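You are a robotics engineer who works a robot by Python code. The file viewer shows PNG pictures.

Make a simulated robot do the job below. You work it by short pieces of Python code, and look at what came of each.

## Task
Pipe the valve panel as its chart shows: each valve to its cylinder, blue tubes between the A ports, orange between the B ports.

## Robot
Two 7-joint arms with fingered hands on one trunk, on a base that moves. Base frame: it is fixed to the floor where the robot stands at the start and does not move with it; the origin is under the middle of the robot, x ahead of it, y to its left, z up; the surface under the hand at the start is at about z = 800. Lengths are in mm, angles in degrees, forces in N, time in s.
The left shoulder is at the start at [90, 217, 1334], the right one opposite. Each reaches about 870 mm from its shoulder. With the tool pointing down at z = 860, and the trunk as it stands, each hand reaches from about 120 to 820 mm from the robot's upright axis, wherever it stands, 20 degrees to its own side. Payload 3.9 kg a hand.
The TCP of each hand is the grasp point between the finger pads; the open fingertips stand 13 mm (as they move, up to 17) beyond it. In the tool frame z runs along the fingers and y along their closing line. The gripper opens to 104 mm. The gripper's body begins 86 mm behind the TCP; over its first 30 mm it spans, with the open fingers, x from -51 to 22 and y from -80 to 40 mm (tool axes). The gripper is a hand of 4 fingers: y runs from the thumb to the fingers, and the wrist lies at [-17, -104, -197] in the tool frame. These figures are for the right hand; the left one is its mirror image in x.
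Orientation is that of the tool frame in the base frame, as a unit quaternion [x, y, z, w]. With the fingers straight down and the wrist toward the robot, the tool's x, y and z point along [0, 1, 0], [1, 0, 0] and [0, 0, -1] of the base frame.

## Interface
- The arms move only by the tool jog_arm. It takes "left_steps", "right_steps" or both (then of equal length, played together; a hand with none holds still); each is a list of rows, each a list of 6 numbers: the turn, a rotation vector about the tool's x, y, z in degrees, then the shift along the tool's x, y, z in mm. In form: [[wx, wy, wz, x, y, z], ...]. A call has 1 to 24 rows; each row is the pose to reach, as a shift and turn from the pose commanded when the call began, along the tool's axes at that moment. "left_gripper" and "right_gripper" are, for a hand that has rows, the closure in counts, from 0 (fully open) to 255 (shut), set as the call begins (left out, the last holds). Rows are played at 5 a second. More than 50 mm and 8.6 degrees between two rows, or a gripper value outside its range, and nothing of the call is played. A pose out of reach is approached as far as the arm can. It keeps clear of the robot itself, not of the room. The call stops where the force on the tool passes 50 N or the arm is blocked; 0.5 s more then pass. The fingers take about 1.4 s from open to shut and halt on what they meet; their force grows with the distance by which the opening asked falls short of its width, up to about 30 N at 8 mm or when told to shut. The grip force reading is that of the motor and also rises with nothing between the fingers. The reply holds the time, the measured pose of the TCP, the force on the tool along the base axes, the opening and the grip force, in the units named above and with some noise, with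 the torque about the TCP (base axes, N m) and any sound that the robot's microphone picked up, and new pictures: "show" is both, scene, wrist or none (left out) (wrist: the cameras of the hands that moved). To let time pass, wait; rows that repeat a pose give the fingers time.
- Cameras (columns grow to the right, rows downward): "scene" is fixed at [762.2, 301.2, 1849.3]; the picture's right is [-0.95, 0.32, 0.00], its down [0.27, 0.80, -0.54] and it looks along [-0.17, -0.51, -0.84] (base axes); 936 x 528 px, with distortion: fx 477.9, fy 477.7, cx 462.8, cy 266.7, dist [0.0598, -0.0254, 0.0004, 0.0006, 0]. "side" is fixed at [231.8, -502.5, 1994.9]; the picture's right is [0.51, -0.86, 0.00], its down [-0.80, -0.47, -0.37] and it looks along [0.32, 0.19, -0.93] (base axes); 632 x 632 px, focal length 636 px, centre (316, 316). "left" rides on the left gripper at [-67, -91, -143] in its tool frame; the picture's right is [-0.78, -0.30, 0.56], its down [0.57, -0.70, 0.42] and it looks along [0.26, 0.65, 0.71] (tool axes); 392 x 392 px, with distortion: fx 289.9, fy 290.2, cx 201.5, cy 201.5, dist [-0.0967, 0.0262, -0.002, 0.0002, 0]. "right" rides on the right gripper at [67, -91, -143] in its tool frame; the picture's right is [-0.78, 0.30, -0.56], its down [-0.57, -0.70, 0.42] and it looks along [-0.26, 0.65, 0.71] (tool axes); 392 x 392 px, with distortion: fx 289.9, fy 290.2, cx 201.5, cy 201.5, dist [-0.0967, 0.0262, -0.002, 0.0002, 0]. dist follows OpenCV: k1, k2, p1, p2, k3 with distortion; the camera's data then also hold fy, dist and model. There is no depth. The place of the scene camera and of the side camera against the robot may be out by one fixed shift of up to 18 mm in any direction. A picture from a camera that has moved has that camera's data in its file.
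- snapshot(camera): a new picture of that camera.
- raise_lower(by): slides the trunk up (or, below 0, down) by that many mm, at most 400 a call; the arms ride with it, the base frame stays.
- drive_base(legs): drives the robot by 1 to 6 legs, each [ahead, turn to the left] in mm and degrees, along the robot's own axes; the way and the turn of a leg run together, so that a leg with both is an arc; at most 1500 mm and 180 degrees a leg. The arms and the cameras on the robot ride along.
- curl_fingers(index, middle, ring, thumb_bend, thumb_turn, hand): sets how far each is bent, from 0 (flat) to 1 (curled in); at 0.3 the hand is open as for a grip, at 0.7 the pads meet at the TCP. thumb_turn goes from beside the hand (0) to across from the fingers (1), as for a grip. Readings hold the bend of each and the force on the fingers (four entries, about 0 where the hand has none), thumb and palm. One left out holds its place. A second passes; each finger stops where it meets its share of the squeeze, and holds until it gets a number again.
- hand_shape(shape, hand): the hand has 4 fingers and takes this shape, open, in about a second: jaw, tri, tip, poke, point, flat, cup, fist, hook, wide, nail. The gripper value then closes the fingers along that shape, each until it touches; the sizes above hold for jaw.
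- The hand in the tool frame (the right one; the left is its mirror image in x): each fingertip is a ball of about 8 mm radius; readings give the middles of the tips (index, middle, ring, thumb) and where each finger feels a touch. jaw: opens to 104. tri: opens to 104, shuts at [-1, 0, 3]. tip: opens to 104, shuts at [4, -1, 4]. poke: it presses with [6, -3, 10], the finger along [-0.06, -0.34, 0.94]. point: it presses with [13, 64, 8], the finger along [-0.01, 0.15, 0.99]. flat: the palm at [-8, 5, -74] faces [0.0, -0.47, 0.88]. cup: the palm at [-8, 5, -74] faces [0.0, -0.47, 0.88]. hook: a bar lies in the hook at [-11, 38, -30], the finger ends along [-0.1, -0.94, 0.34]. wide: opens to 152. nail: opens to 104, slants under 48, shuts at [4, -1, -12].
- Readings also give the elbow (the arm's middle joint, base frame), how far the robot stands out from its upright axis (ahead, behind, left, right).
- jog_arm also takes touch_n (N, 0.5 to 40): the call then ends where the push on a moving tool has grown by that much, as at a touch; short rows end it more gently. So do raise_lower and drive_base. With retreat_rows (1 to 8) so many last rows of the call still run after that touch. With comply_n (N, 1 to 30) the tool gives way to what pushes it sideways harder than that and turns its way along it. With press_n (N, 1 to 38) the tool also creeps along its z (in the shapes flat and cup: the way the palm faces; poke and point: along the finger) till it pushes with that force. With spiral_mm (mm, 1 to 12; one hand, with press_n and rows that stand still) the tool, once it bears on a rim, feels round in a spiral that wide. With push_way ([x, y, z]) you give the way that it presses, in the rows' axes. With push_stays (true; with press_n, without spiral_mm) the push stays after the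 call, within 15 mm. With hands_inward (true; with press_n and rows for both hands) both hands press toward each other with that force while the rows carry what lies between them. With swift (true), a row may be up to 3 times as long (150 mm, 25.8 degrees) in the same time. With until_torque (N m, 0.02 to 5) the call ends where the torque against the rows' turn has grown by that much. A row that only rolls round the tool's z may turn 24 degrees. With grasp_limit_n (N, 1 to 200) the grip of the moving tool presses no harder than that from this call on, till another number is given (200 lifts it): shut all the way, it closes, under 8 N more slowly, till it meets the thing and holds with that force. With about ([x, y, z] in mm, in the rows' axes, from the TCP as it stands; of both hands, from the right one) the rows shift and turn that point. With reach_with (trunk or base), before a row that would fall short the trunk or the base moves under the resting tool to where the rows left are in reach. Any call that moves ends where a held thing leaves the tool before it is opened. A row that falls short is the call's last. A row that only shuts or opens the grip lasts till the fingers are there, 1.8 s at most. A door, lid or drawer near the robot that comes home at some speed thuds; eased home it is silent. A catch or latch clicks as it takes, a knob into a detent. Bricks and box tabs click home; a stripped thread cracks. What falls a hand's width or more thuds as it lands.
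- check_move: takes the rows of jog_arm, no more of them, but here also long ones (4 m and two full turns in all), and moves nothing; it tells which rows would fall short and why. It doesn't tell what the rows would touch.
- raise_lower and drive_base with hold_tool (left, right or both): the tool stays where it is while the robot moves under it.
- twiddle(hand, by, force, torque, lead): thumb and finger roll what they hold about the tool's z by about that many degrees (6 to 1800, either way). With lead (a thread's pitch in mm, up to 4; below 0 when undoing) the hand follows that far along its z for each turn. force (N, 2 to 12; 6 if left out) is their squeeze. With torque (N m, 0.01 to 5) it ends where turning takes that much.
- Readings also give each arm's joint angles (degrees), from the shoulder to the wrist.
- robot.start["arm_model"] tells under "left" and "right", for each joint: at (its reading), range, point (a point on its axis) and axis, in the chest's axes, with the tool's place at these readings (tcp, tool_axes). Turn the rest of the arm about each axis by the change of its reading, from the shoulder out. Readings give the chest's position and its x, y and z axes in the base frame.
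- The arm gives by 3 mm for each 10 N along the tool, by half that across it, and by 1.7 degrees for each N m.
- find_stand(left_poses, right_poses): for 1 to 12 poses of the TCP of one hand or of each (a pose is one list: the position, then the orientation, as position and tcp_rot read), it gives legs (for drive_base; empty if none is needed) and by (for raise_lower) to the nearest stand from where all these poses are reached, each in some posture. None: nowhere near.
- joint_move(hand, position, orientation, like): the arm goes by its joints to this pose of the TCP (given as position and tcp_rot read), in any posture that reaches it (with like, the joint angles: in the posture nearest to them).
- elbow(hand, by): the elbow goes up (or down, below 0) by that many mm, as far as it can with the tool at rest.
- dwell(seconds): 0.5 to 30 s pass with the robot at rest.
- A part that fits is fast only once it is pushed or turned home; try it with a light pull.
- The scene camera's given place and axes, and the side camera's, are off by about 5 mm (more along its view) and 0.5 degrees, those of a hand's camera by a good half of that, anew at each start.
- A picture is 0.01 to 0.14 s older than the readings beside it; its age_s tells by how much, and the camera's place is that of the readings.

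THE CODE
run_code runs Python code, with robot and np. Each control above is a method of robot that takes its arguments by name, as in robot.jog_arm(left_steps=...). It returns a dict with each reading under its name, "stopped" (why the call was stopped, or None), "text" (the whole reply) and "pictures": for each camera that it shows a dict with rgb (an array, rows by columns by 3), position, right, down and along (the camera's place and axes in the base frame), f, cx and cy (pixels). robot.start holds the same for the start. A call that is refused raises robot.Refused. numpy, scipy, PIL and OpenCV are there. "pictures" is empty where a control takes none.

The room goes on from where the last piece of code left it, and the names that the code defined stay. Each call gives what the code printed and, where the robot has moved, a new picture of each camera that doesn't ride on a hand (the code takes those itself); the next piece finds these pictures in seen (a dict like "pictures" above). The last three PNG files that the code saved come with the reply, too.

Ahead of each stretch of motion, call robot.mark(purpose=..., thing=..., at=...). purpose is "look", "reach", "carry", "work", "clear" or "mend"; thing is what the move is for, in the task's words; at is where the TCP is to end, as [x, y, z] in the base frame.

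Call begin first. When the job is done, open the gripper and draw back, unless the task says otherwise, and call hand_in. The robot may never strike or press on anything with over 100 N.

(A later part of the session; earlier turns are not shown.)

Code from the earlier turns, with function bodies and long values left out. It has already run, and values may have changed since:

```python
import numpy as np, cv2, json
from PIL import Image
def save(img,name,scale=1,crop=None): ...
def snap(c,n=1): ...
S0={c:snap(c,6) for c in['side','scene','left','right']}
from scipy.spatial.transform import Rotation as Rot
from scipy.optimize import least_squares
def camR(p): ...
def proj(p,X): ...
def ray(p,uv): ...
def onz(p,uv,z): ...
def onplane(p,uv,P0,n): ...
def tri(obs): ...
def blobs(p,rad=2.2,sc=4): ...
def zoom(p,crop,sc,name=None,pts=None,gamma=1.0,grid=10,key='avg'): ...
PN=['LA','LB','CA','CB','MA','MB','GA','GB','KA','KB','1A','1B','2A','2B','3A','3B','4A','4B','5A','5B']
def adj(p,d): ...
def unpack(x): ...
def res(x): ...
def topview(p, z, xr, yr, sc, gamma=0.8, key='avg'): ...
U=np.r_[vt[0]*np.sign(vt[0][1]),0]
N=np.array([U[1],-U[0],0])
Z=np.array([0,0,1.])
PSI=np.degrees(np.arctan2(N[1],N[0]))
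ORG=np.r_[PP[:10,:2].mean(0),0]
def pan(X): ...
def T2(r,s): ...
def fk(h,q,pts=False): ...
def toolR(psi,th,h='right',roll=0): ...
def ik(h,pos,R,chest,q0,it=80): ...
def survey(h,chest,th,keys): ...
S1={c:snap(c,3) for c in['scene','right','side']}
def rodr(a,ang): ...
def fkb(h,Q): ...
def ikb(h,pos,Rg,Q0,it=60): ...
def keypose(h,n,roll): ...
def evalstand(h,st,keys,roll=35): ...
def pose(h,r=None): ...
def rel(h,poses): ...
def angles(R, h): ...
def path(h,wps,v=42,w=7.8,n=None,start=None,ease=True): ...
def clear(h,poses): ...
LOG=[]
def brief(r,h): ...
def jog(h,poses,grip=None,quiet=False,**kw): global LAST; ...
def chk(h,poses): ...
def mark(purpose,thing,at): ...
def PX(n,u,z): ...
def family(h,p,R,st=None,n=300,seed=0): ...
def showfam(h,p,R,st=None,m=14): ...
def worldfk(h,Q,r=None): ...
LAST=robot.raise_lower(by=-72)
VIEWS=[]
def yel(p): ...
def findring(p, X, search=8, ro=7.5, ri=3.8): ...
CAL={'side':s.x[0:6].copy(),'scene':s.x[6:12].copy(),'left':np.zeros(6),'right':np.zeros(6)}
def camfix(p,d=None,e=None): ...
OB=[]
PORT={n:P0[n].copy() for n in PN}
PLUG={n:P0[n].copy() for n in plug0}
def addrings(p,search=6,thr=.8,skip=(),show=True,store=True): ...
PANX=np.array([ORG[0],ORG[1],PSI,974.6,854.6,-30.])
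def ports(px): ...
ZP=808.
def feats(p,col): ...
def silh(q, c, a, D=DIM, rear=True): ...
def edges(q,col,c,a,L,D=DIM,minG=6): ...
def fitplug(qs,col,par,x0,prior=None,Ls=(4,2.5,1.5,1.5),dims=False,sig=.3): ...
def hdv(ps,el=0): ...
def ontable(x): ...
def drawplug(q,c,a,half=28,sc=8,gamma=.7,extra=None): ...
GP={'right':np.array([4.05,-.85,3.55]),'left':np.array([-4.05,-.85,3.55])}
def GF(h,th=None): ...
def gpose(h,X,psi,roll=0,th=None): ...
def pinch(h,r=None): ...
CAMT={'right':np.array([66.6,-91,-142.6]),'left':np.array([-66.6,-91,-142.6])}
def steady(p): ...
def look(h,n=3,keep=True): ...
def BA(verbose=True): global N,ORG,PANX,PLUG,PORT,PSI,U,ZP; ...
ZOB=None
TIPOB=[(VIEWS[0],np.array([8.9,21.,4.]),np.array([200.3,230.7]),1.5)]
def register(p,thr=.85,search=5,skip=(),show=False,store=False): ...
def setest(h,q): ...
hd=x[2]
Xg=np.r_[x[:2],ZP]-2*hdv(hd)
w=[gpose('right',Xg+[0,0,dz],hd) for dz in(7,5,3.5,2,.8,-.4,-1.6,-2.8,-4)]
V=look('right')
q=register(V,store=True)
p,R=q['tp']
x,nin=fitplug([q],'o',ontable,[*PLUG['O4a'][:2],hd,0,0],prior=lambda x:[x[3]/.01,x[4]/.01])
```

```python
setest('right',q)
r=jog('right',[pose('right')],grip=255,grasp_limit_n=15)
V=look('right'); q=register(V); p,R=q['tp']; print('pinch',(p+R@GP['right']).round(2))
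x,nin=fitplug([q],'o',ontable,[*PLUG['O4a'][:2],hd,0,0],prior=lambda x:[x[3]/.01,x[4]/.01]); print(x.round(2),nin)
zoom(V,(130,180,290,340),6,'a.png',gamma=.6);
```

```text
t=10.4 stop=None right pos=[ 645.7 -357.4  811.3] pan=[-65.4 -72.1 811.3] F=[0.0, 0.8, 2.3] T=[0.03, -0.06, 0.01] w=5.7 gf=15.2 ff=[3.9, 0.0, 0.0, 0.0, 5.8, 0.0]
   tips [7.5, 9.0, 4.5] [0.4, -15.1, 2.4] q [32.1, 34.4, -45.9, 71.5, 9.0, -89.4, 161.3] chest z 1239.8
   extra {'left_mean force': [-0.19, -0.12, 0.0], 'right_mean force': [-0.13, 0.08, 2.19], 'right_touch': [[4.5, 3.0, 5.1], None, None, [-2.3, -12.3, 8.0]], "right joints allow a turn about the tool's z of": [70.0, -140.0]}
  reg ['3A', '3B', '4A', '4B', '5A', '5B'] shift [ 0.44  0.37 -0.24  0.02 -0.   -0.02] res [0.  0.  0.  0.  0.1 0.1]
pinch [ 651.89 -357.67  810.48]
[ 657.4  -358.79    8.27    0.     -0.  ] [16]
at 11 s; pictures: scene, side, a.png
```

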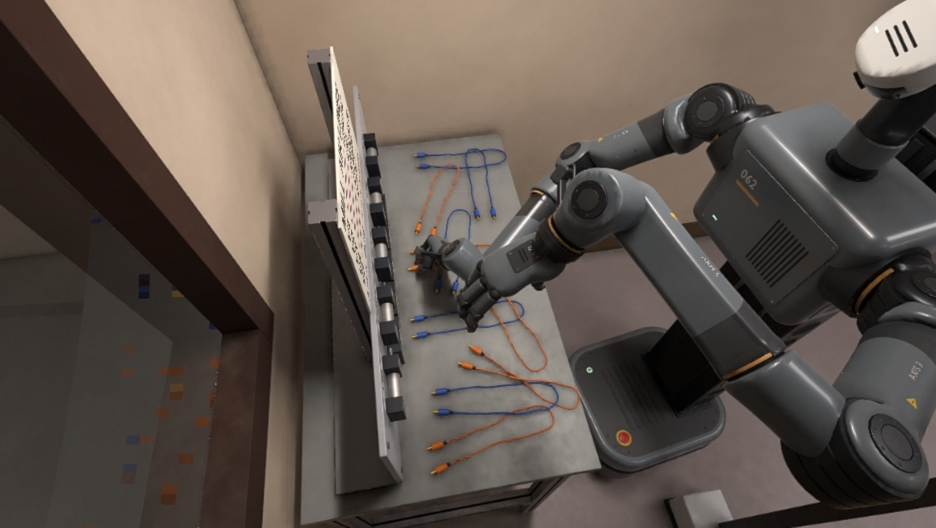

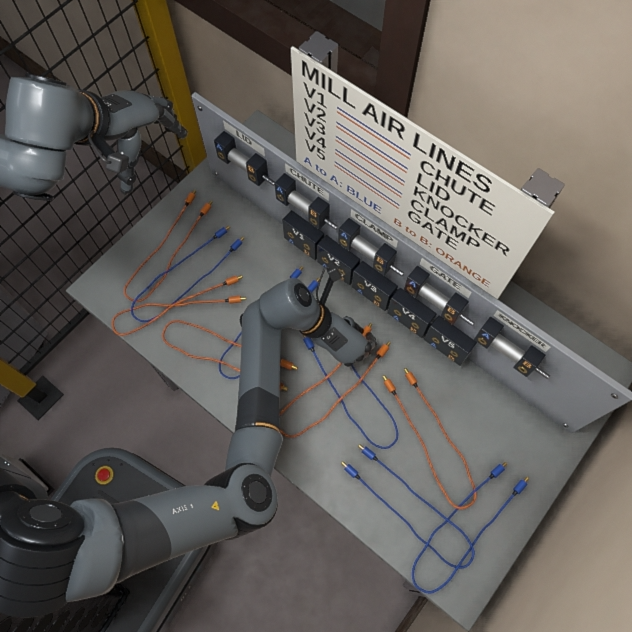

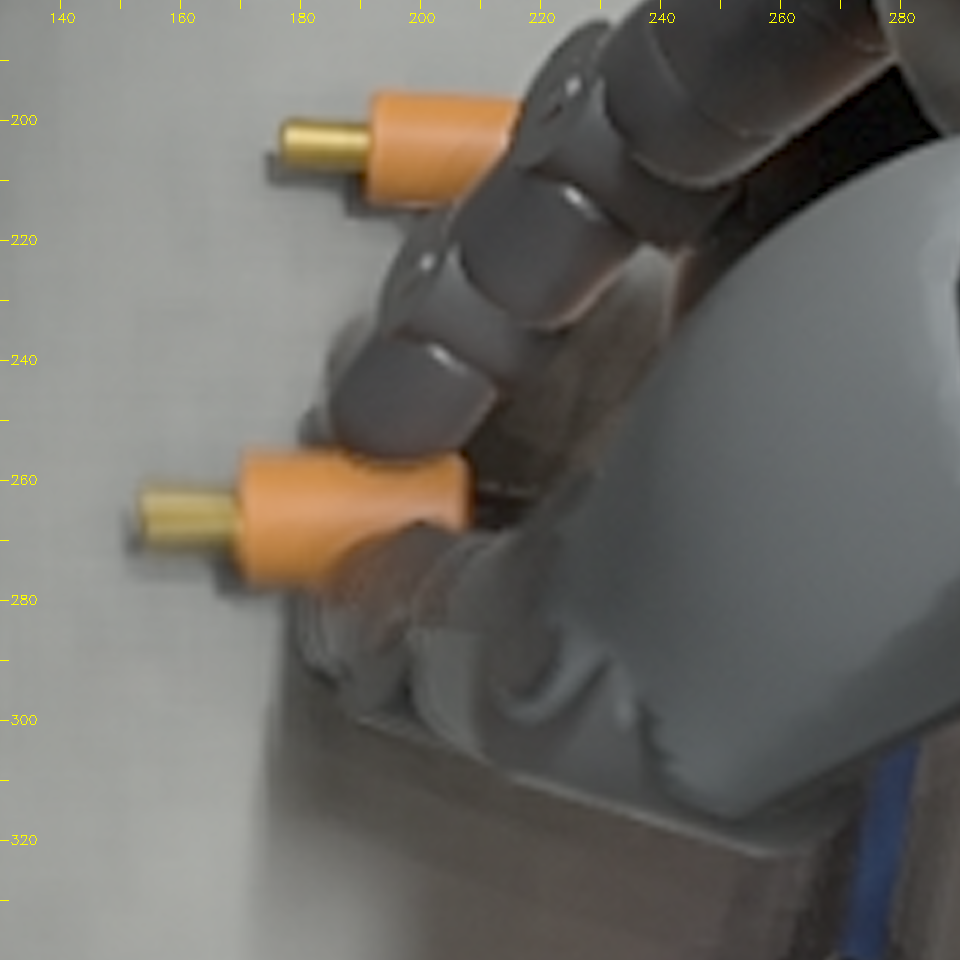

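```python
def inhand(h,tp):
    p,R=tp; F=R@GF(h); g=p+R@GP[h]
    # x = along, left, up (mm) of the body centre from the pinch; yaw, pitch (deg)
    return lambda x:(g+F@x[:3],F@hdv(x[3],x[4]))
X=onz(q,(189,266),ZP)[0]
x,nin=fitplug([q],'o',ontable,[*X[:2],hd,0,0],prior=lambda x:[x[3]/.01,x[4]/.01],Ls=(3,2,1.5)); print('on table',x.round(2),nin)
c_,a_=ontable(x); p,R=q['tp']; F=R@GF('right'); ih=np.r_[F.T@(c_-p-R@GP['right']),0,0]; al=F.T@a_; ih[3]=np.degrees(np.arctan2(al[1],al[0])); ih[4]=np.degrees(np.arcsin(al[2])); print('in hand',ih.round(2))
im1=drawplug(q,c_,a_,half=40,sc=8)
setest('right',q)
p,R=pose('right')
mark('carry','orange tube plug',PORT['5B']-14*N)
r=jog('right',[(p+[0,0,dz],R) for dz in(3,10,20,28)],grip=255,grasp_limit_n=30)
V=look('right'); q=register(V,store=True)
x2,nin=fitplug([q],'o',inhand('right',q['tp']),ih,prior=lambda x:(x-ih)/[3,1,3,3,10]); print('in hand',x2.round(2),nin)
Image.fromarray(np.hstack([im1,drawplug(q,*inhand('right',q['tp'])(x2),half=40,sc=8)])).save('a.png')
```

```text
on table [ 657.29 -354.6    -5.54    0.      0.  ] [32]
in hand [ 4.89  3.79 -2.81  2.67 -0.15]
t=12.1 stop=stopped in row 4 (right hand): the held thing left the tool; the commanded pose is now the measured one right pos=[ 645.5 -356.7  820.8] pan=[-65.7 -71.4 820.8] F=[-0.2, -0.1, 0.5] T=[-0.04, 0.02, 0.0] w=0.0 gf=17.0 ff=[0.0, 0.0, 0.0, 0.1, 0.1, 0.0]
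   tips [6.3, -4.4, 1.9] [-4.7, -0.2, 1.0] q [32.0, 34.7, -44.9, 73.0, 8.9, -90.8, 160.4] chest z 1239.8
   extra {"right joints allow a turn about the tool's z of": [70.0, -130.0], 'stopped in row 4 (right hand)': 'the held thing left the tool; the commanded pose is now the measured one'}
  reg ['3A', '3B', '4A', '4B', '5A', '5B'] shift [ 0.6   0.51  0.14 -0.07 -0.    0.02] res [0.1 0.1 0.1 0.  0.1 0.1]
in hand [ 4.89  3.79 -2.81  2.67 -0.15] [0]
at 12 s; pictures: scene, side, a.png
```

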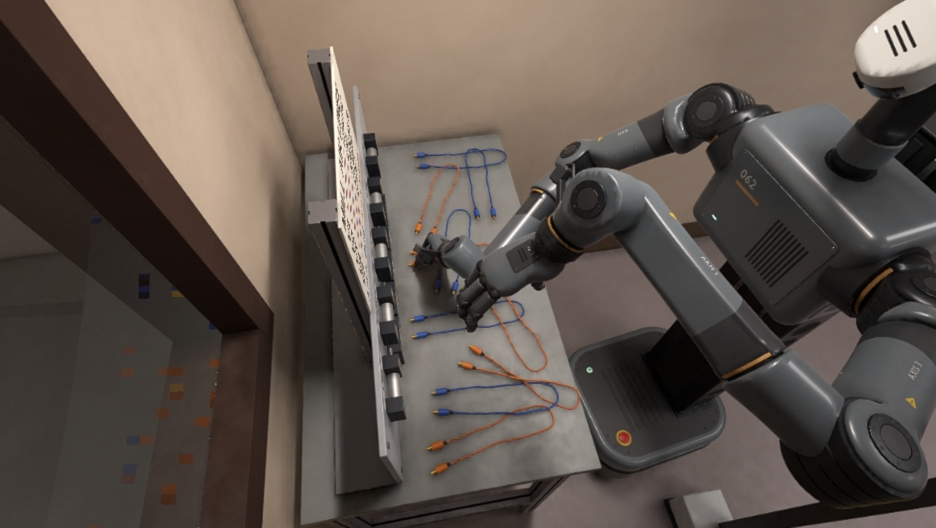

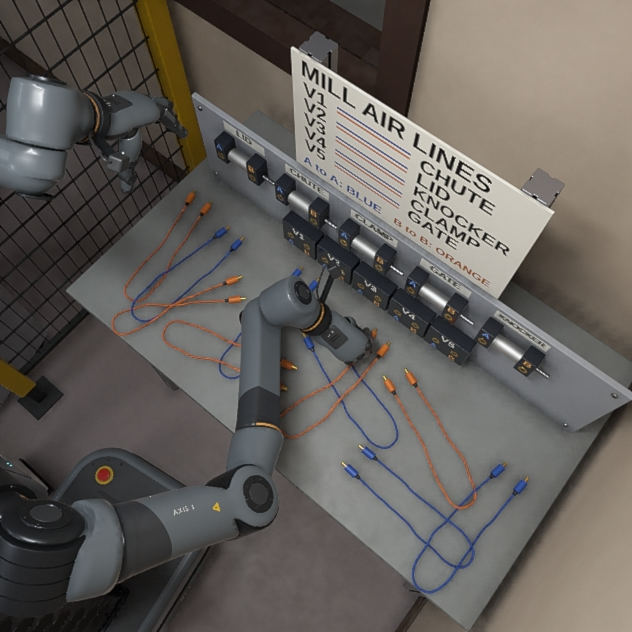

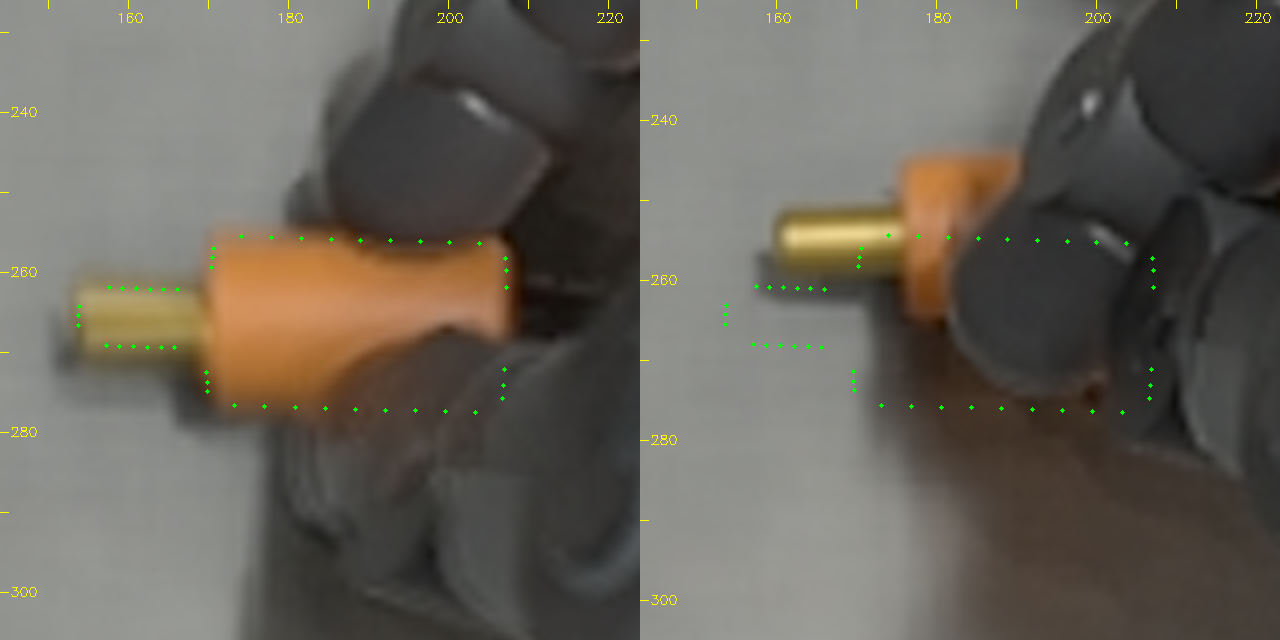

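```python
setest('right',q); p,R=pose('right')
mark('mend','orange tube plug',p+[-6,1,26])
r=jog('right',[(p+[-3,0,14],R),(p+[-6,1,26],R)],grip=190)
LAST=robot.hand_shape(shape='nail',hand='right'); brief(LAST,'right'); print(LAST['right_fingertips'],LAST['right_bend'])
p,R=pose('right')
r=jog('right',[(p+[0,0,-4],R)],grip=190); print(LAST['right_fingertips'],LAST['right_bend'])
V=look('right'); q=register(V,store=True)
zoom(V,(120,150,300,340),6,'a.png',gamma=.5);
sc_=snap('scene',3); sd_=snap('side',3)
Image.fromarray(np.hstack([zoom(sc_,(400,220,480,300),10,gamma=.5),zoom(sd_,(320,300,400,380),10,gamma=.5)])).save('b.png')
```

```text
t=13.1 stop=None right pos=[ 640.3 -356.3  846.3] pan=[-70.9 -71.8 846.3] F=[-0.4, -0.1, -0.9] T=[-0.02, -0.01, 0.0] w=23.2 gf=0.0 ff=[0.0, 0.0, 0.1, 0.1, 0.1, 0.0]
   tips [8.4, 18.6, 3.7] [-0.3, -20.9, 1.7] q [30.9, 36.5, -42.7, 78.8, 8.9, -94.8, 159.1] chest z 1239.8
   extra {"right joints allow a turn about the tool's z of": [70.0, -130.0]}
t=14.0 stop=None right pos=[ 640.4 -356.4  846.1] pan=[-70.8 -71.9 846.1] F=[0.5, -0.8, -0.6] T=[0.02, 0.01, -0.01] w=97.4 gf=0.0 ff=[0.0, 0.0, 0.0, 0.0, 0.0, 0.0]
   tips [12.9, 58.0, 3.3] [0.3, -59.3, 1.1] q [30.9, 36.5, -42.7, 78.7, 8.9, -94.8, 159.1] chest z 1239.8
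[[12.9, 58.0, 3.3], [-10.8, -3.5, -45.8], [-29.9, -7.0, -55.1], [0.3, -59.3, 1.1]] [0.31, 0.93, 0.95, 0.35, 0.98]
t=14.8 stop=None right pos=[ 640.8 -356.4  842. ] pan=[-70.4 -71.8 842. ] F=[0.2, 0.1, 0.2] T=[0.03, 0.02, 0.01] w=67.8 gf=0.0 ff=[0.0, 0.1, 0.1, 0.0, 0.0, 0.0]
   tips [10.7, 43.9, 4.5] [0.0, -40.5, -1.9] q [30.9, 36.2, -42.9, 78.0, 8.8, -94.3, 159.3] chest z 1239.8
   extra {"right joints allow a turn about the tool's z of": [70.0, -130.0]}
[[10.7, 43.9, 4.5], [-10.8, -3.5, -45.8], [-29.9, -7.0, -55.1], [0.0, -40.5, -1.9]] [0.42, 0.93, 0.95, 0.4, 1.0]
  reg ['3A', '3B', '4A', '4B', '5A', '5B'] shift [ 0.12 -0.33  0.12 -0.03  0.    0.04] res [0.  0.1 0.  0.  0.1 0. ]
at 16 s; pictures: scene, side, a.png, b.png
```

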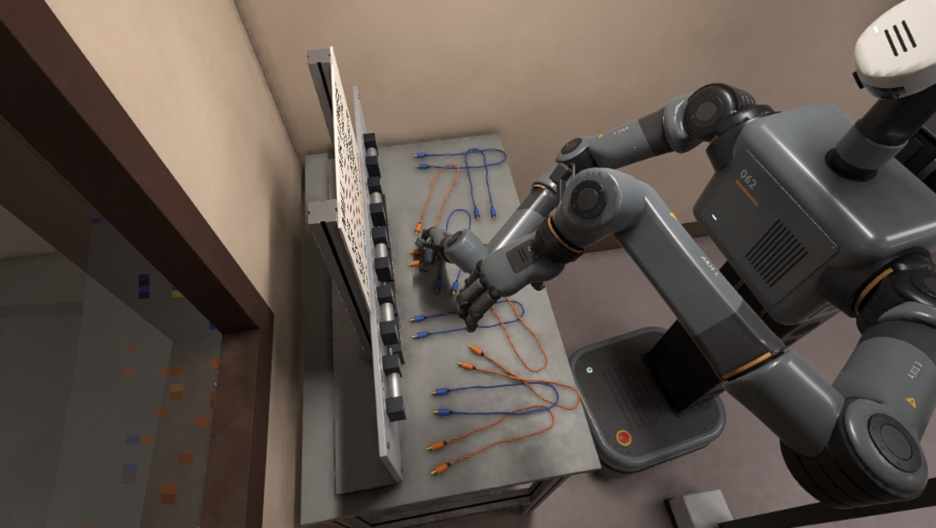

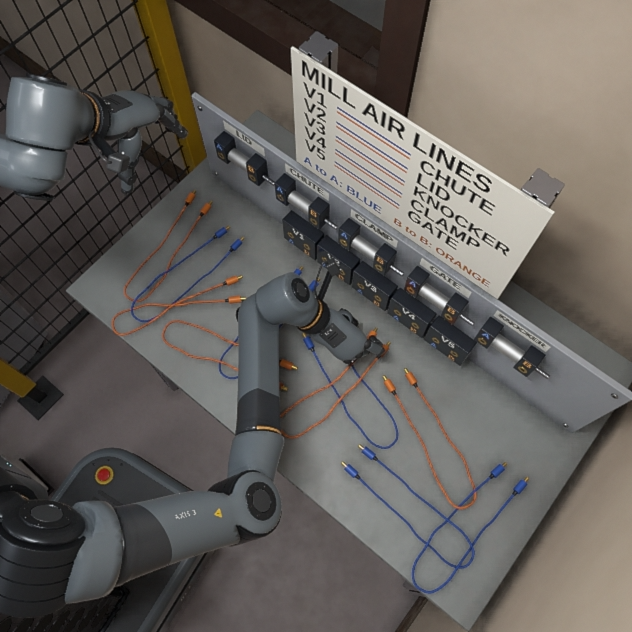

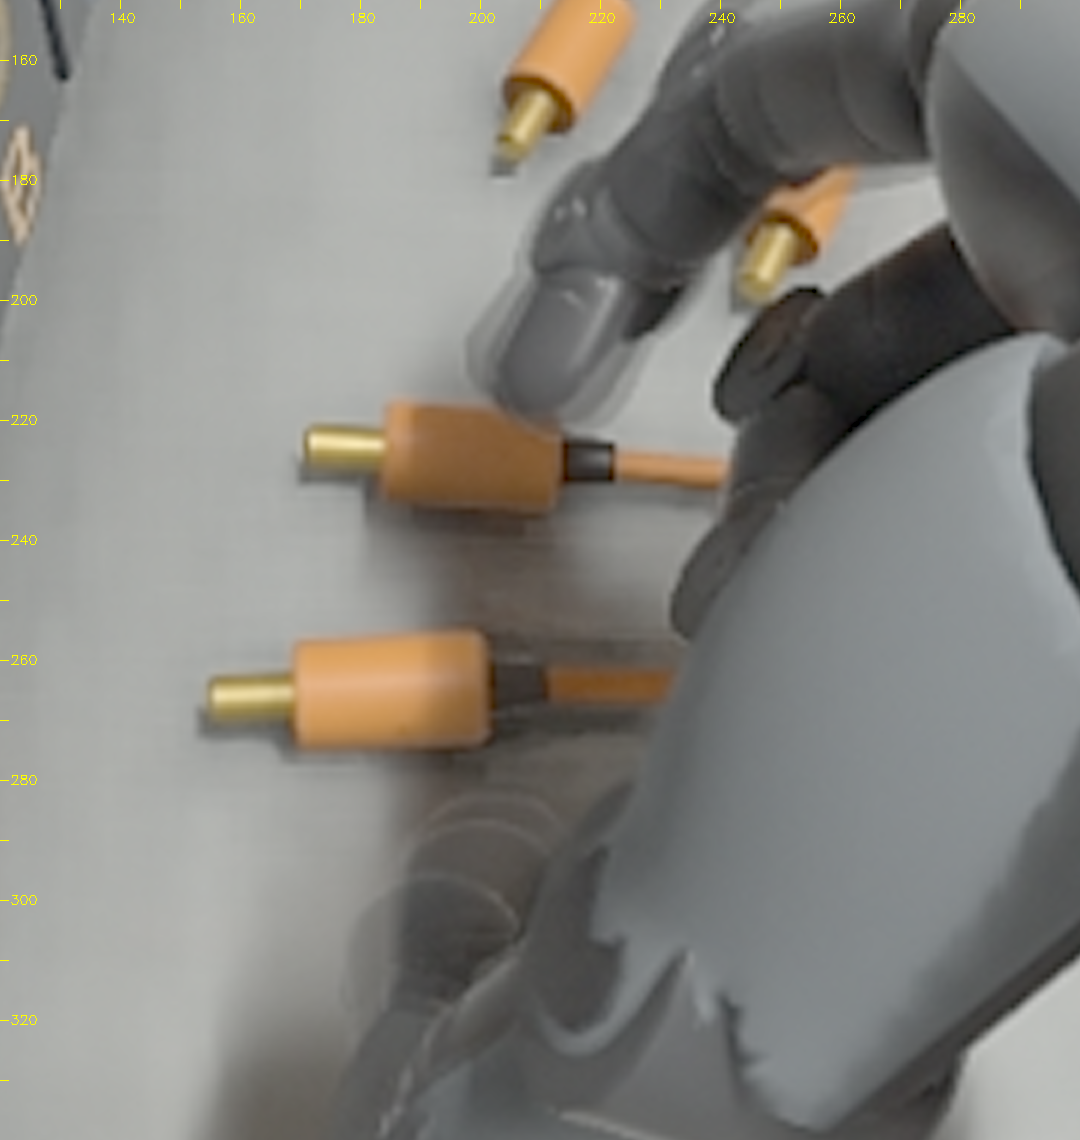

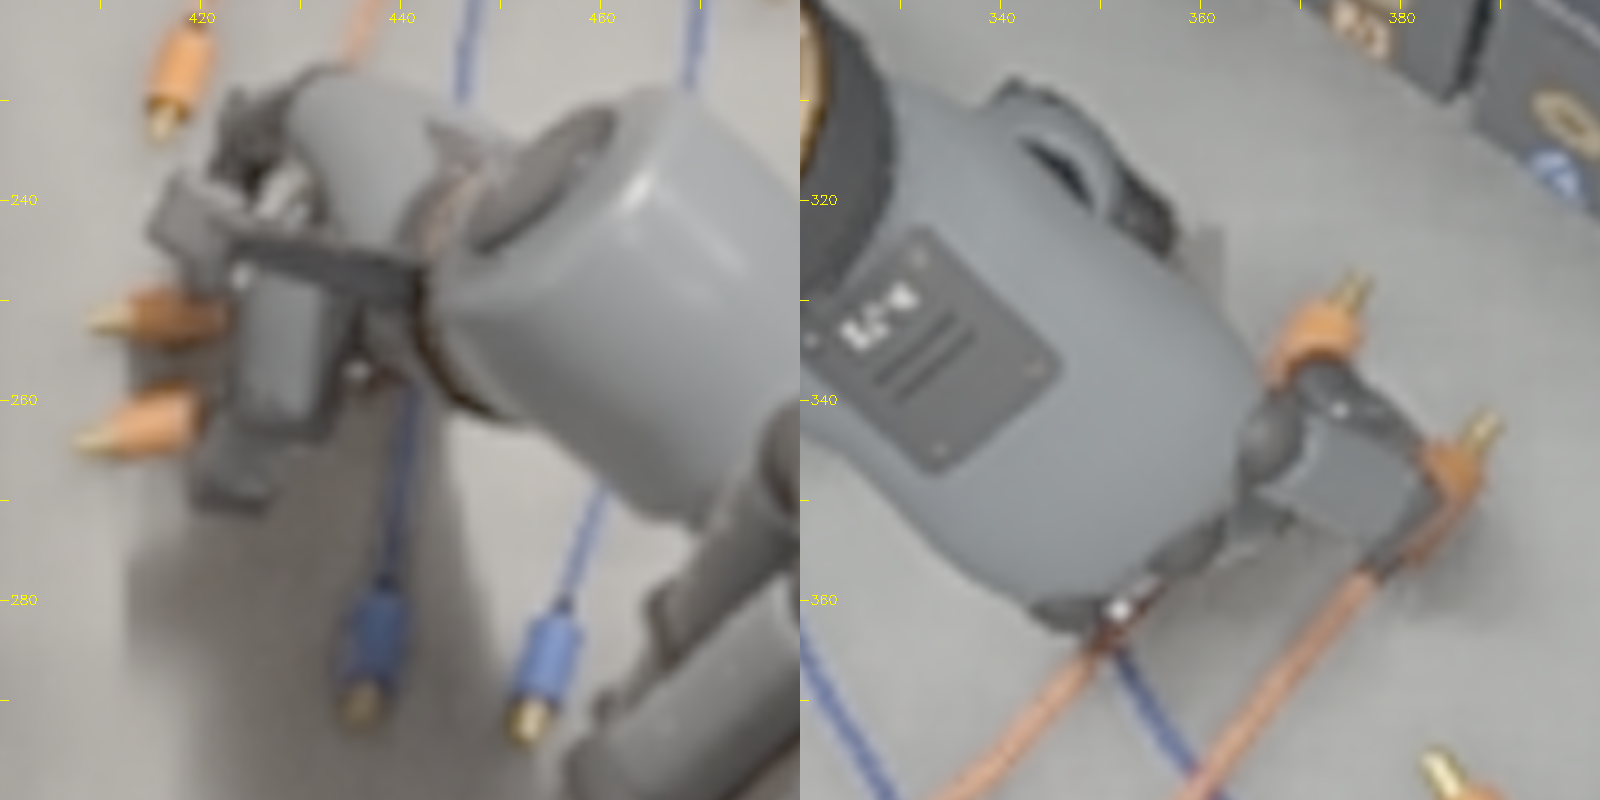

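```python
LAST=robot.dwell(seconds=.5); brief(LAST,'right'); print(LAST['right_fingertips'],LAST['right_bend'])
V=look('right'); q=register(V)
p,R=q['tp']
zoom(V,(140,170,290,330),7,'a.png',gamma=.5,pts=proj(q,p+np.array(V['tips'])@R.T));
X=onz(q,(185,265),ZP)[0]
x,nin=fitplug([q],'o',ontable,[*X[:2],hd,0,0],prior=lambda x:[x[3]/.01,x[4]/.01],Ls=(3,2,1.5)); print('on table',x.round(2),nin)
```

```text
t=16.0 stop=None right pos=[ 640.9 -356.2  841.8] pan=[-70.3 -71.6 841.8] F=[-1.1, -0.4, 1.1] T=[0.02, 0.05, 0.02] w=26.7 gf=0.0 ff=[0.0, 0.1, 0.0, 0.0, 0.0, 0.0]
   tips [8.8, 19.4, -11.7] [1.0, -22.4, -12.9] q [30.9, 36.2, -42.9, 78.0, 8.8, -94.3, 159.3] chest z 1239.8
   extra {'left_mean force': [0.03, 0.19, -0.08], 'right_mean force': [0.01, 0.14, -0.01]}
[[8.8, 19.4, -11.7], [-10.8, -3.5, -45.8], [-29.6, -7.4, -54.5], [1.0, -22.4, -12.9]] [0.72, 0.93, 0.95, 0.5, 1.0]
  reg ['3A', '3B', '4A', '4B', '5A', '5B'] shift [ 0.12 -0.35  0.12 -0.04  0.    0.05] res [0.  0.1 0.  0.  0.1 0.1]
on table [ 653.65 -367.93   -0.86    0.      0.  ] [42]
at 16 s; pictures: scene, side, a.png
```

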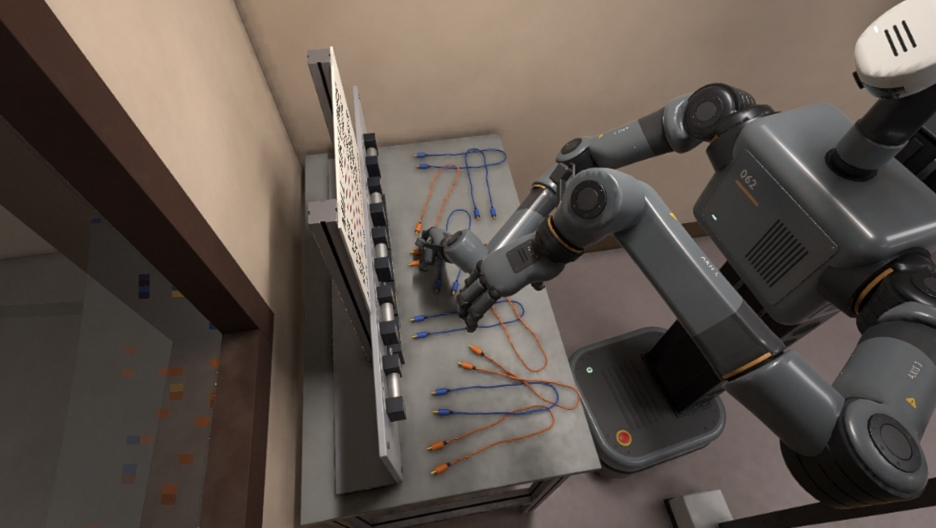

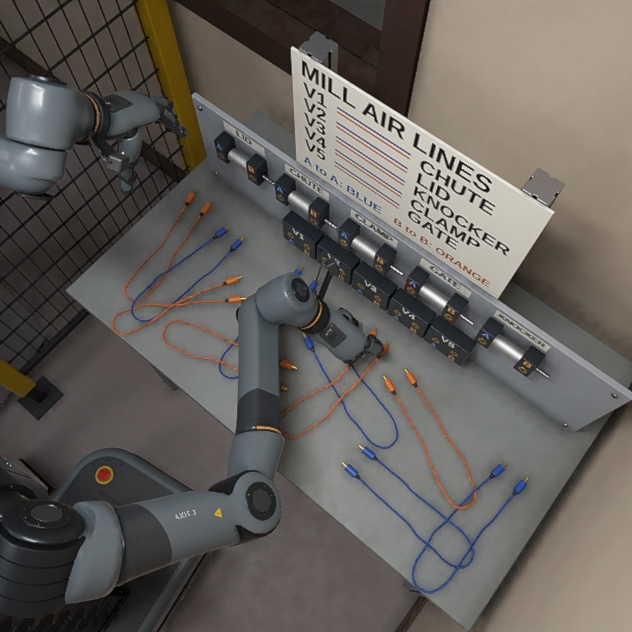

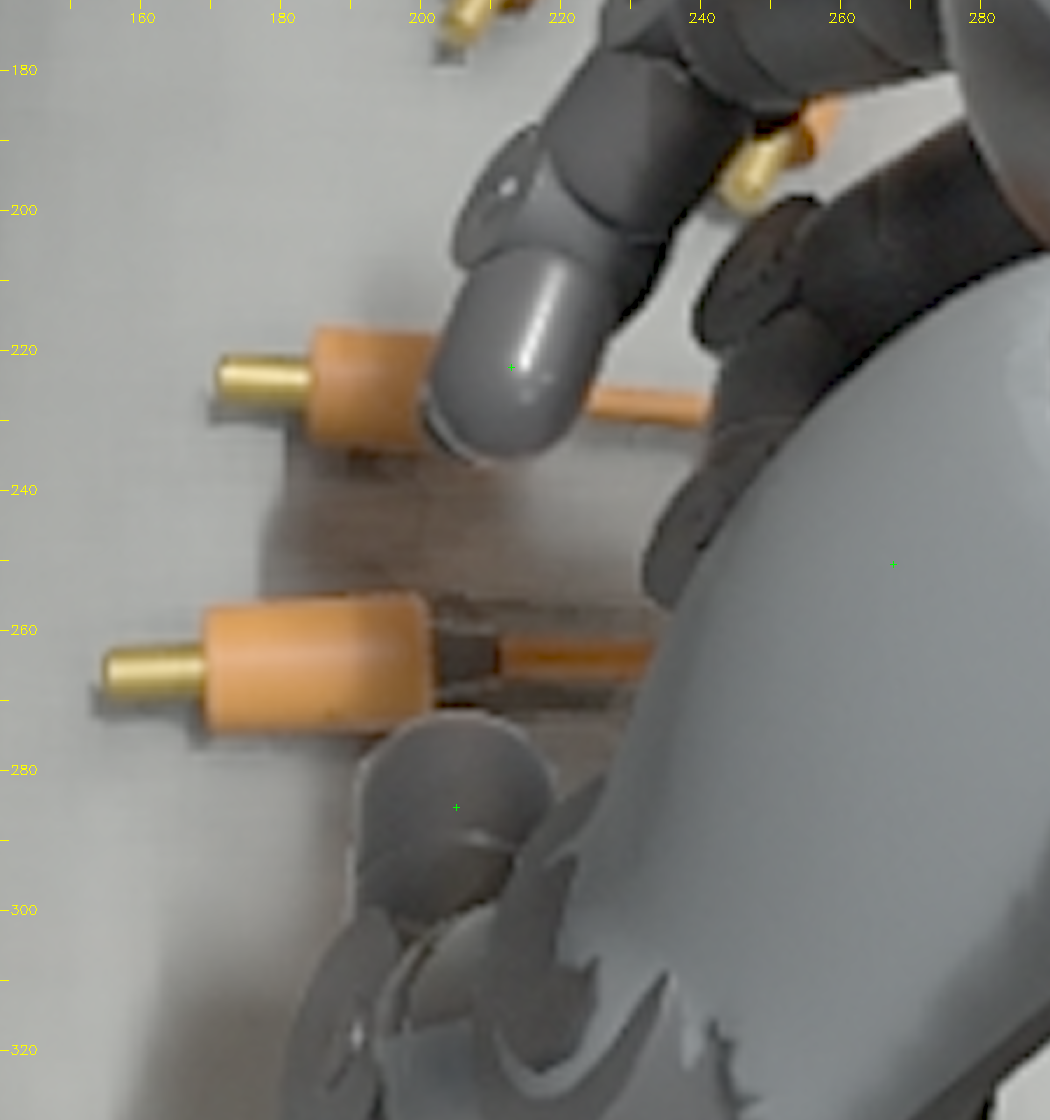

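```python
def toolpt(q,uv,xp):
    p,R=q['tp']; o=R.T@(q['position']-p); d=R.T@ray(q,uv)[0]; return (o+d*(xp-o[0])/d[0]).round(1)
for nm,uv,xp in(('mid PIP disc',(248.5,209),-1),('mid DIP disc',(238,247),-1),('idx DIP disc',(212.5,196.7),19),('idx tip',(212,224.5),8.8),('thumb IP disc',(191,318),11),('thumb tip',(205,285.5),1)):
    print(nm,toolpt(q,uv,xp),toolpt(q,uv,xp-2))
zoom(V,(150,110,392,392),4,'a.png',gamma=.45);
# earlier scene picture of the right hand in the tip shape, with tool-frame grid points at the ring finger's plane
sq=camfix(dict(S1['scene'],name='scene')); p,R=pose('right',robot.start)
tips=np.array([[11.8,58.1,3.4],[-10.8,-3.5,-40.4],[-29.8,-7.1,-50.6],[0.8,-59.7,1.1]])
im=zoom(sq,(510,0,600,90),12,gamma=.55,pts=proj(sq,p+tips@R.T))
Image.fromarray(im).save('b.png')
sq['tp']=(p,R)
```

```text
mid PIP disc [ -1.   26.8 -33. ] [ -3.   30.1 -29.9]
mid DIP disc [ -1.   -2.1 -32.3] [ -3.    0.4 -29.2]
idx DIP disc [ 19.   29.5 -20. ] [ 17.   34.2 -15.2]
idx tip [  8.8  17.8 -11.3] [ 6.8 21.3 -7. ]
thumb IP disc [ 11.  -48.8 -28.5] [  9.  -47.3 -24.6]
thumb tip [  1.  -22.5 -12.8] [ -1.  -20.5  -9.1]
at 16 s; pictures: a.png, b.png
```

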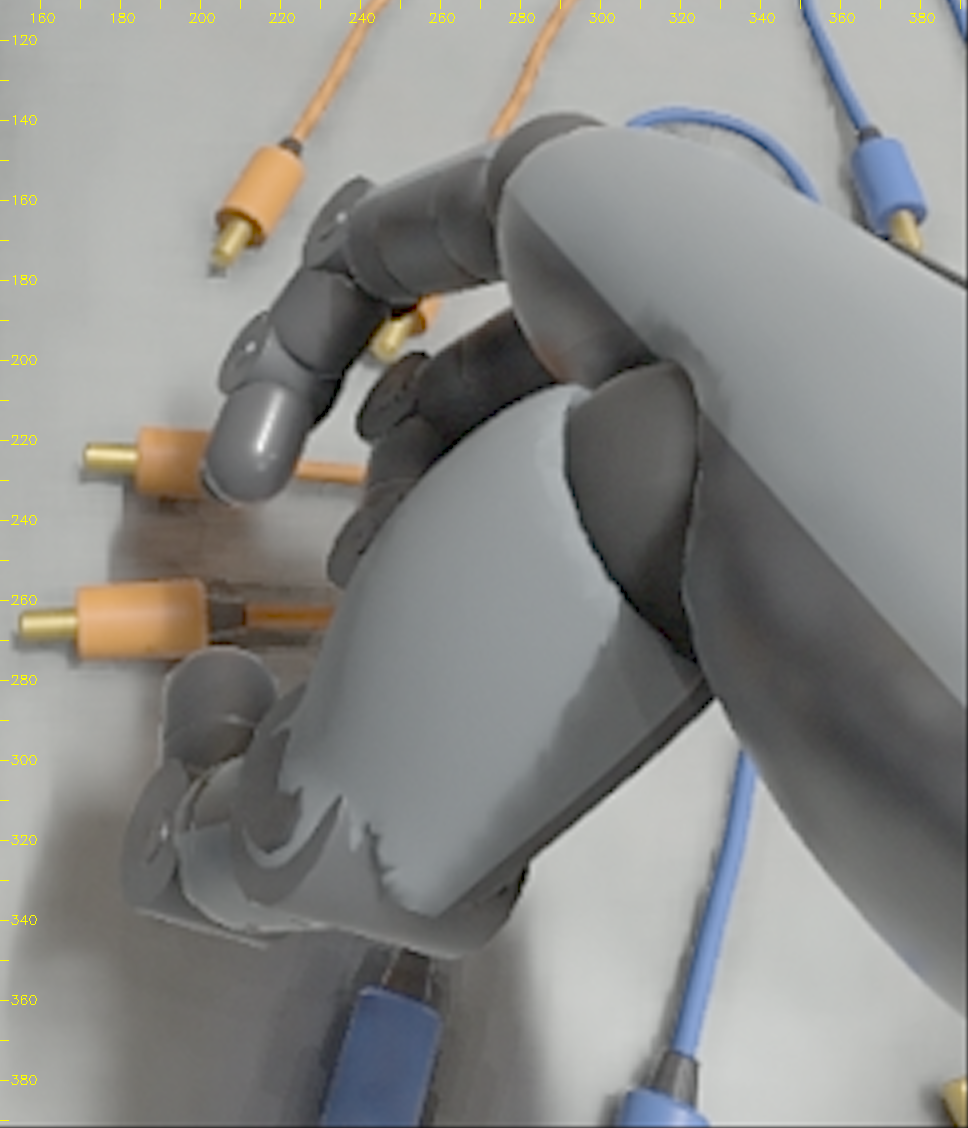

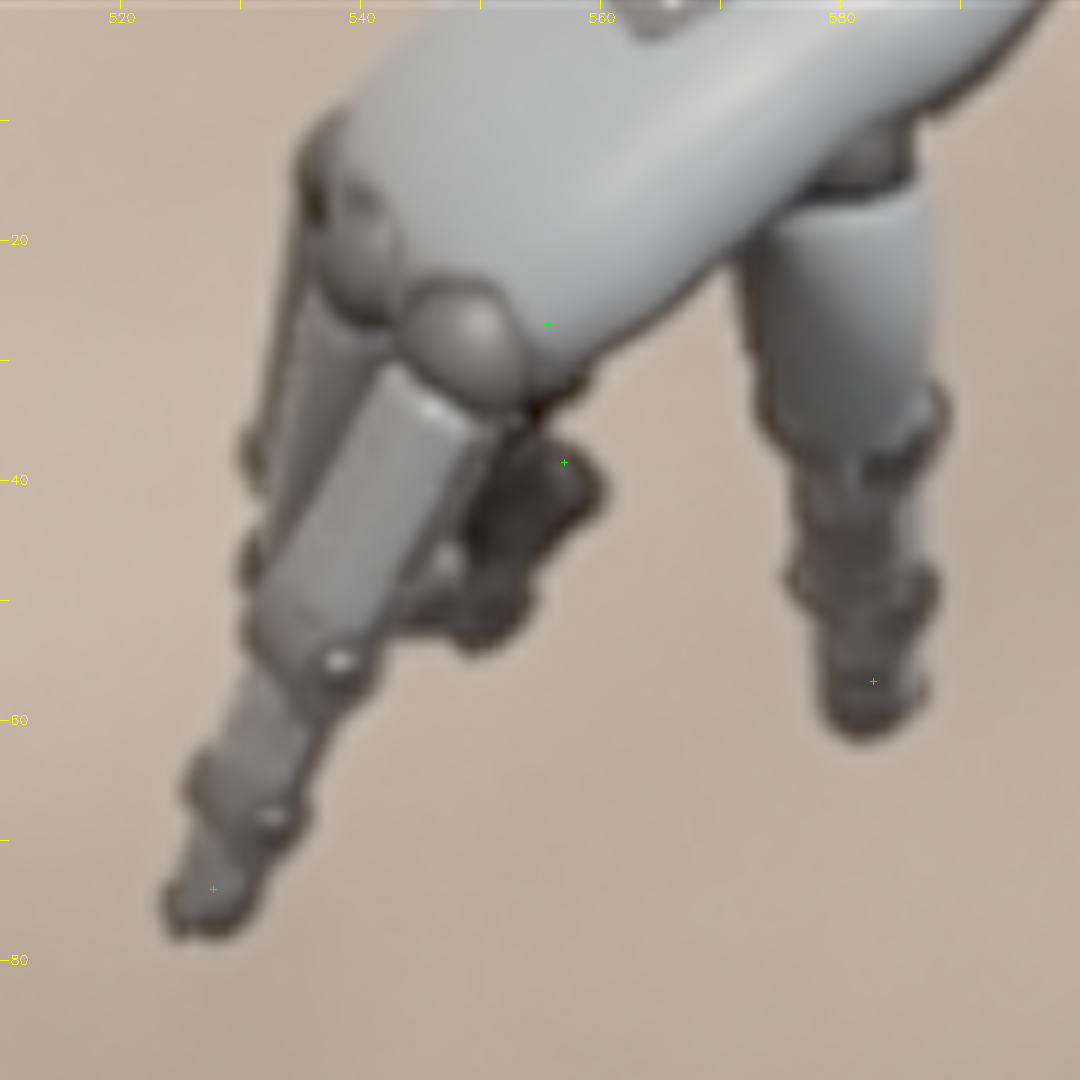

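```python
def boxpts(cam,hw,hh,d0,d1):
    Rc=camR(cam); return np.array([cam['position']+Rc@[a*hw,b*hh,d] for a in(-1,1) for b in(-1,1) for d in(d0,d1)])
cl=camfix(S0['left']); ims=[]
for c,crop in(('side',(70,90,130,150)),('scene',(545,105,605,165))):
    f=camfix(S0[c]); pts=proj(f,np.vstack([boxpts(cl,11,11,-22,0),cl['position']]))
    ims.append(zoom(f,crop,12,pts=pts,gamma=.6))
Image.fromarray(np.hstack(ims)).save('a.png')
sd_=camfix(dict(snap('side',3),name='side')); sc_=camfix(dict(snap('scene',3),name='scene')); ims=[]
for f in(sd_,sc_):
    u0=proj(f,q['position'])[0].astype(int); pts=proj(f,np.vstack([boxpts(q,11,11,-22,0),q['position']]))
    ims.append(zoom(f,(u0[0]-30,u0[1]-30,u0[0]+30,u0[1]+30),12,pts=pts,gamma=.6))
Image.fromarray(np.hstack(ims)).save('b.png')
```

```text
at 16 s; pictures: a.png, b.png
```

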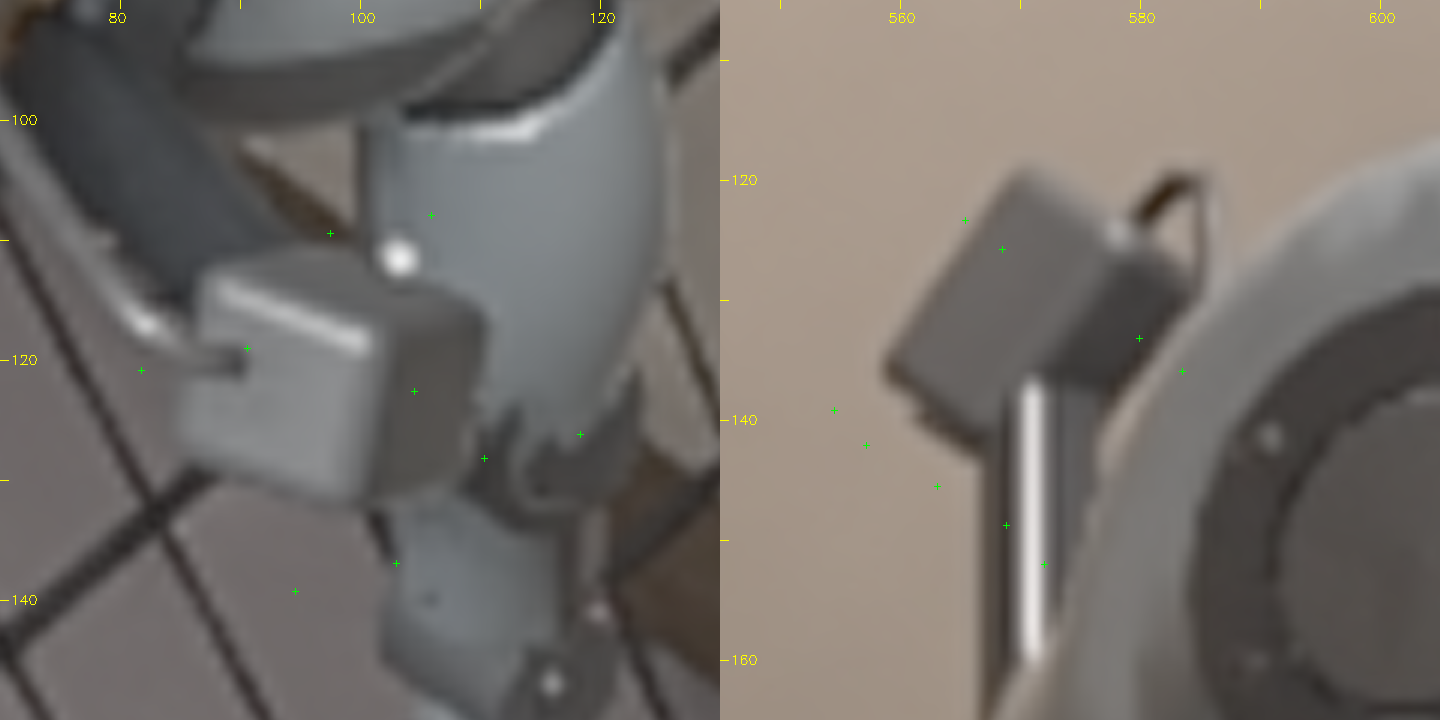

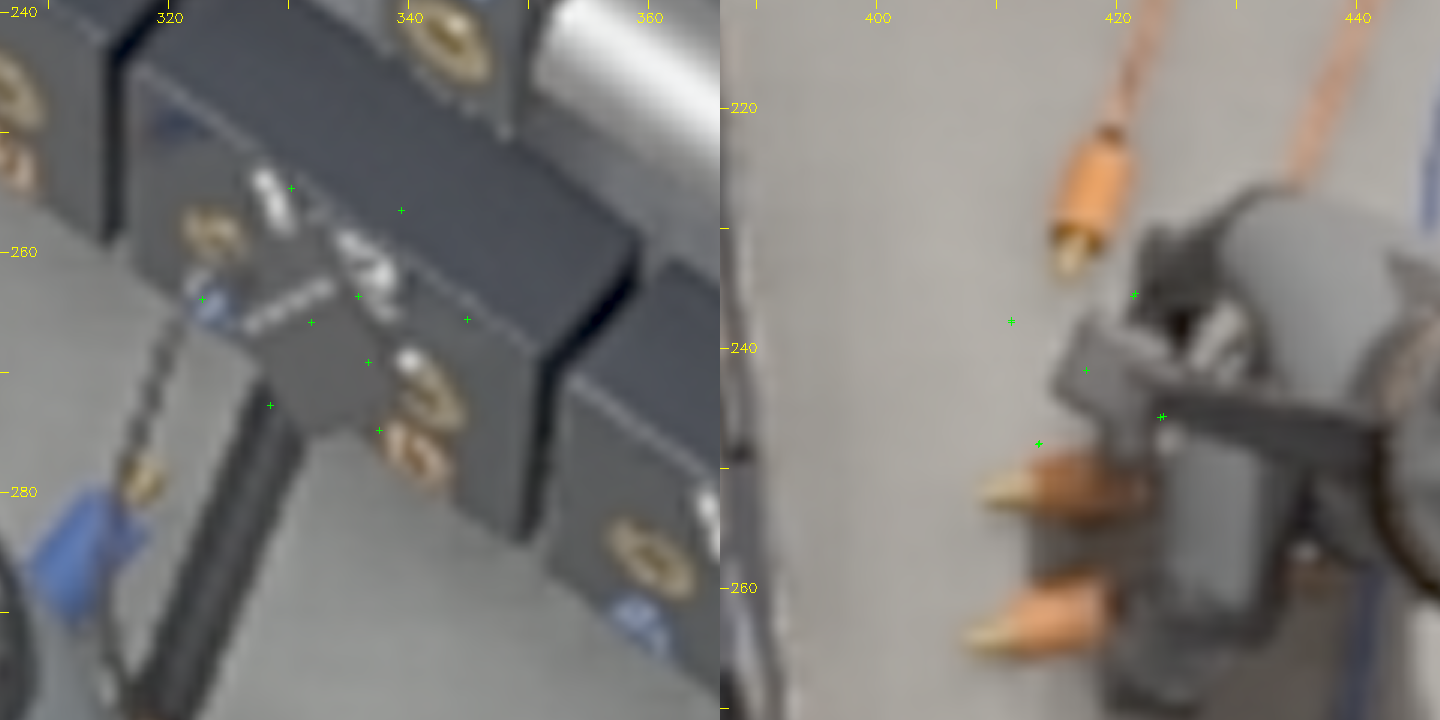

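```python
TH=25
GP={'right':np.array([4.6,-2,-12.2]),'left':np.array([-4.6,-2,-12.2])}
CL=np.array([.21,.977,.03])
def GF(h,th=None):
    t=np.radians(TH if th is None else th); c=CL/np.linalg.norm(CL)
    x=np.array([1.,0,0]); x-=c*(x@c); x/=np.linalg.norm(x); z=np.cross(x,c)
    a=np.cos(t)*x+np.sin(t)*z; up=np.sin(t)*x-np.cos(t)*z
    if h=='left': a=a*[-1,1,1]; up=up*[-1,1,1]
    return np.c_[a,np.cross(up,a),up]
HS=np.array([[8.5,17,-11.5,8],[9,29,-19,9],[10,40,-42,10],[11,25,-82,13],[1,-20,-12.8,8],[0,-44,-27,11],[0,-52,-58,14],[0,-45,-90,22],[-11,28,-32,9],[-11,2,-31,9],[-32,26,-36,9],[-31,0,-37,9],[-36,20,-84,14],[-5,0,-100,25],[-28,0,-100,23],[-15,-35,-122,36],[-17,-70,-153,40],[-17,-104,-197,52],[70,-98,-151,12],[73,-106,-160,12],[45,-95,-160,9]],float)
def tablefit(q,col,X,psi,Ls=(3,2,1.5)):
    x,nin=fitplug(q if isinstance(q,list) else [q],col,ontable,[X[0],X[1],psi,0,0],prior=lambda x:[x[3]/.01,x[4]/.01],Ls=Ls); print('  plug',x[:3].round(2),'pan',pan(np.r_[x[:2],0])[0,:2].round(0),nin); return np.r_[x[:2],ZP],x[2]
Xa,ha=tablefit(q,'o',(653.65,-367.9),-1)
Xb,hb=tablefit([q,register(VIEWS[0])],'o',PLUG['O4b'],-7.5)
setest('right',q)
hd=hb+6; Xg=Xb-4*hdv(hb)-1.2*hdv(hd+90)
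w=path('right',[gpose('right',Xg+[0,0,14],hd)],v=14,w=4); print(len(w)); chk('right',w)
p,R=gpose('right',Xg+[0,0,2],hd); S=p+HS[:,:3]@R.T
print('heights',(S[:12,2]-(ZP-7)-HS[:12,3]).round(1))
for X,psi in((Xa,ha),):
    F=np.c_[hdv(psi),hdv(psi+90),Z]; print(((S[[4,5,9]]-X)@F).round(1))
```

```text
plug [ 653.65 -367.95   -0.79] pan [-56. -81.] [41]
  reg ['GA', 'GB', 'KA', '3A', '3B', '4A', '4B', '5A', '5B'] shift [-0.33  0.26 -0.06  0.04  0.02 -0.06] res [0.2 0.  0.  0.2 0.1 0.2 0.2 0.1 0.2]
  plug [ 640.19 -401.58   -7.36] pan [ -64. -117.] [24, 45]
6
check: every row is in reach
right fingertips at the last pose, as now bent (base frame): [[634.0, -424.0, 823.0], [607.0, -396.0, 847.0], [588.0, -387.0, 847.0], [636.0, -382.0, 823.0]] ('table', (np.float64(12.5), 5, 0), 'panel', (np.float64(47.3), 5, 18))
heights [ 0.8  6.1 25.7 60.4  1.2 12.1 37.8 58.4  9.7 10.4  4.8  7.7]
[[-16.6 -16.2   2.2]
 [-18.3   7.9  16.1]
 [-39.5 -34.4  12.4]]
at 16 s; pictures: scene, side
```

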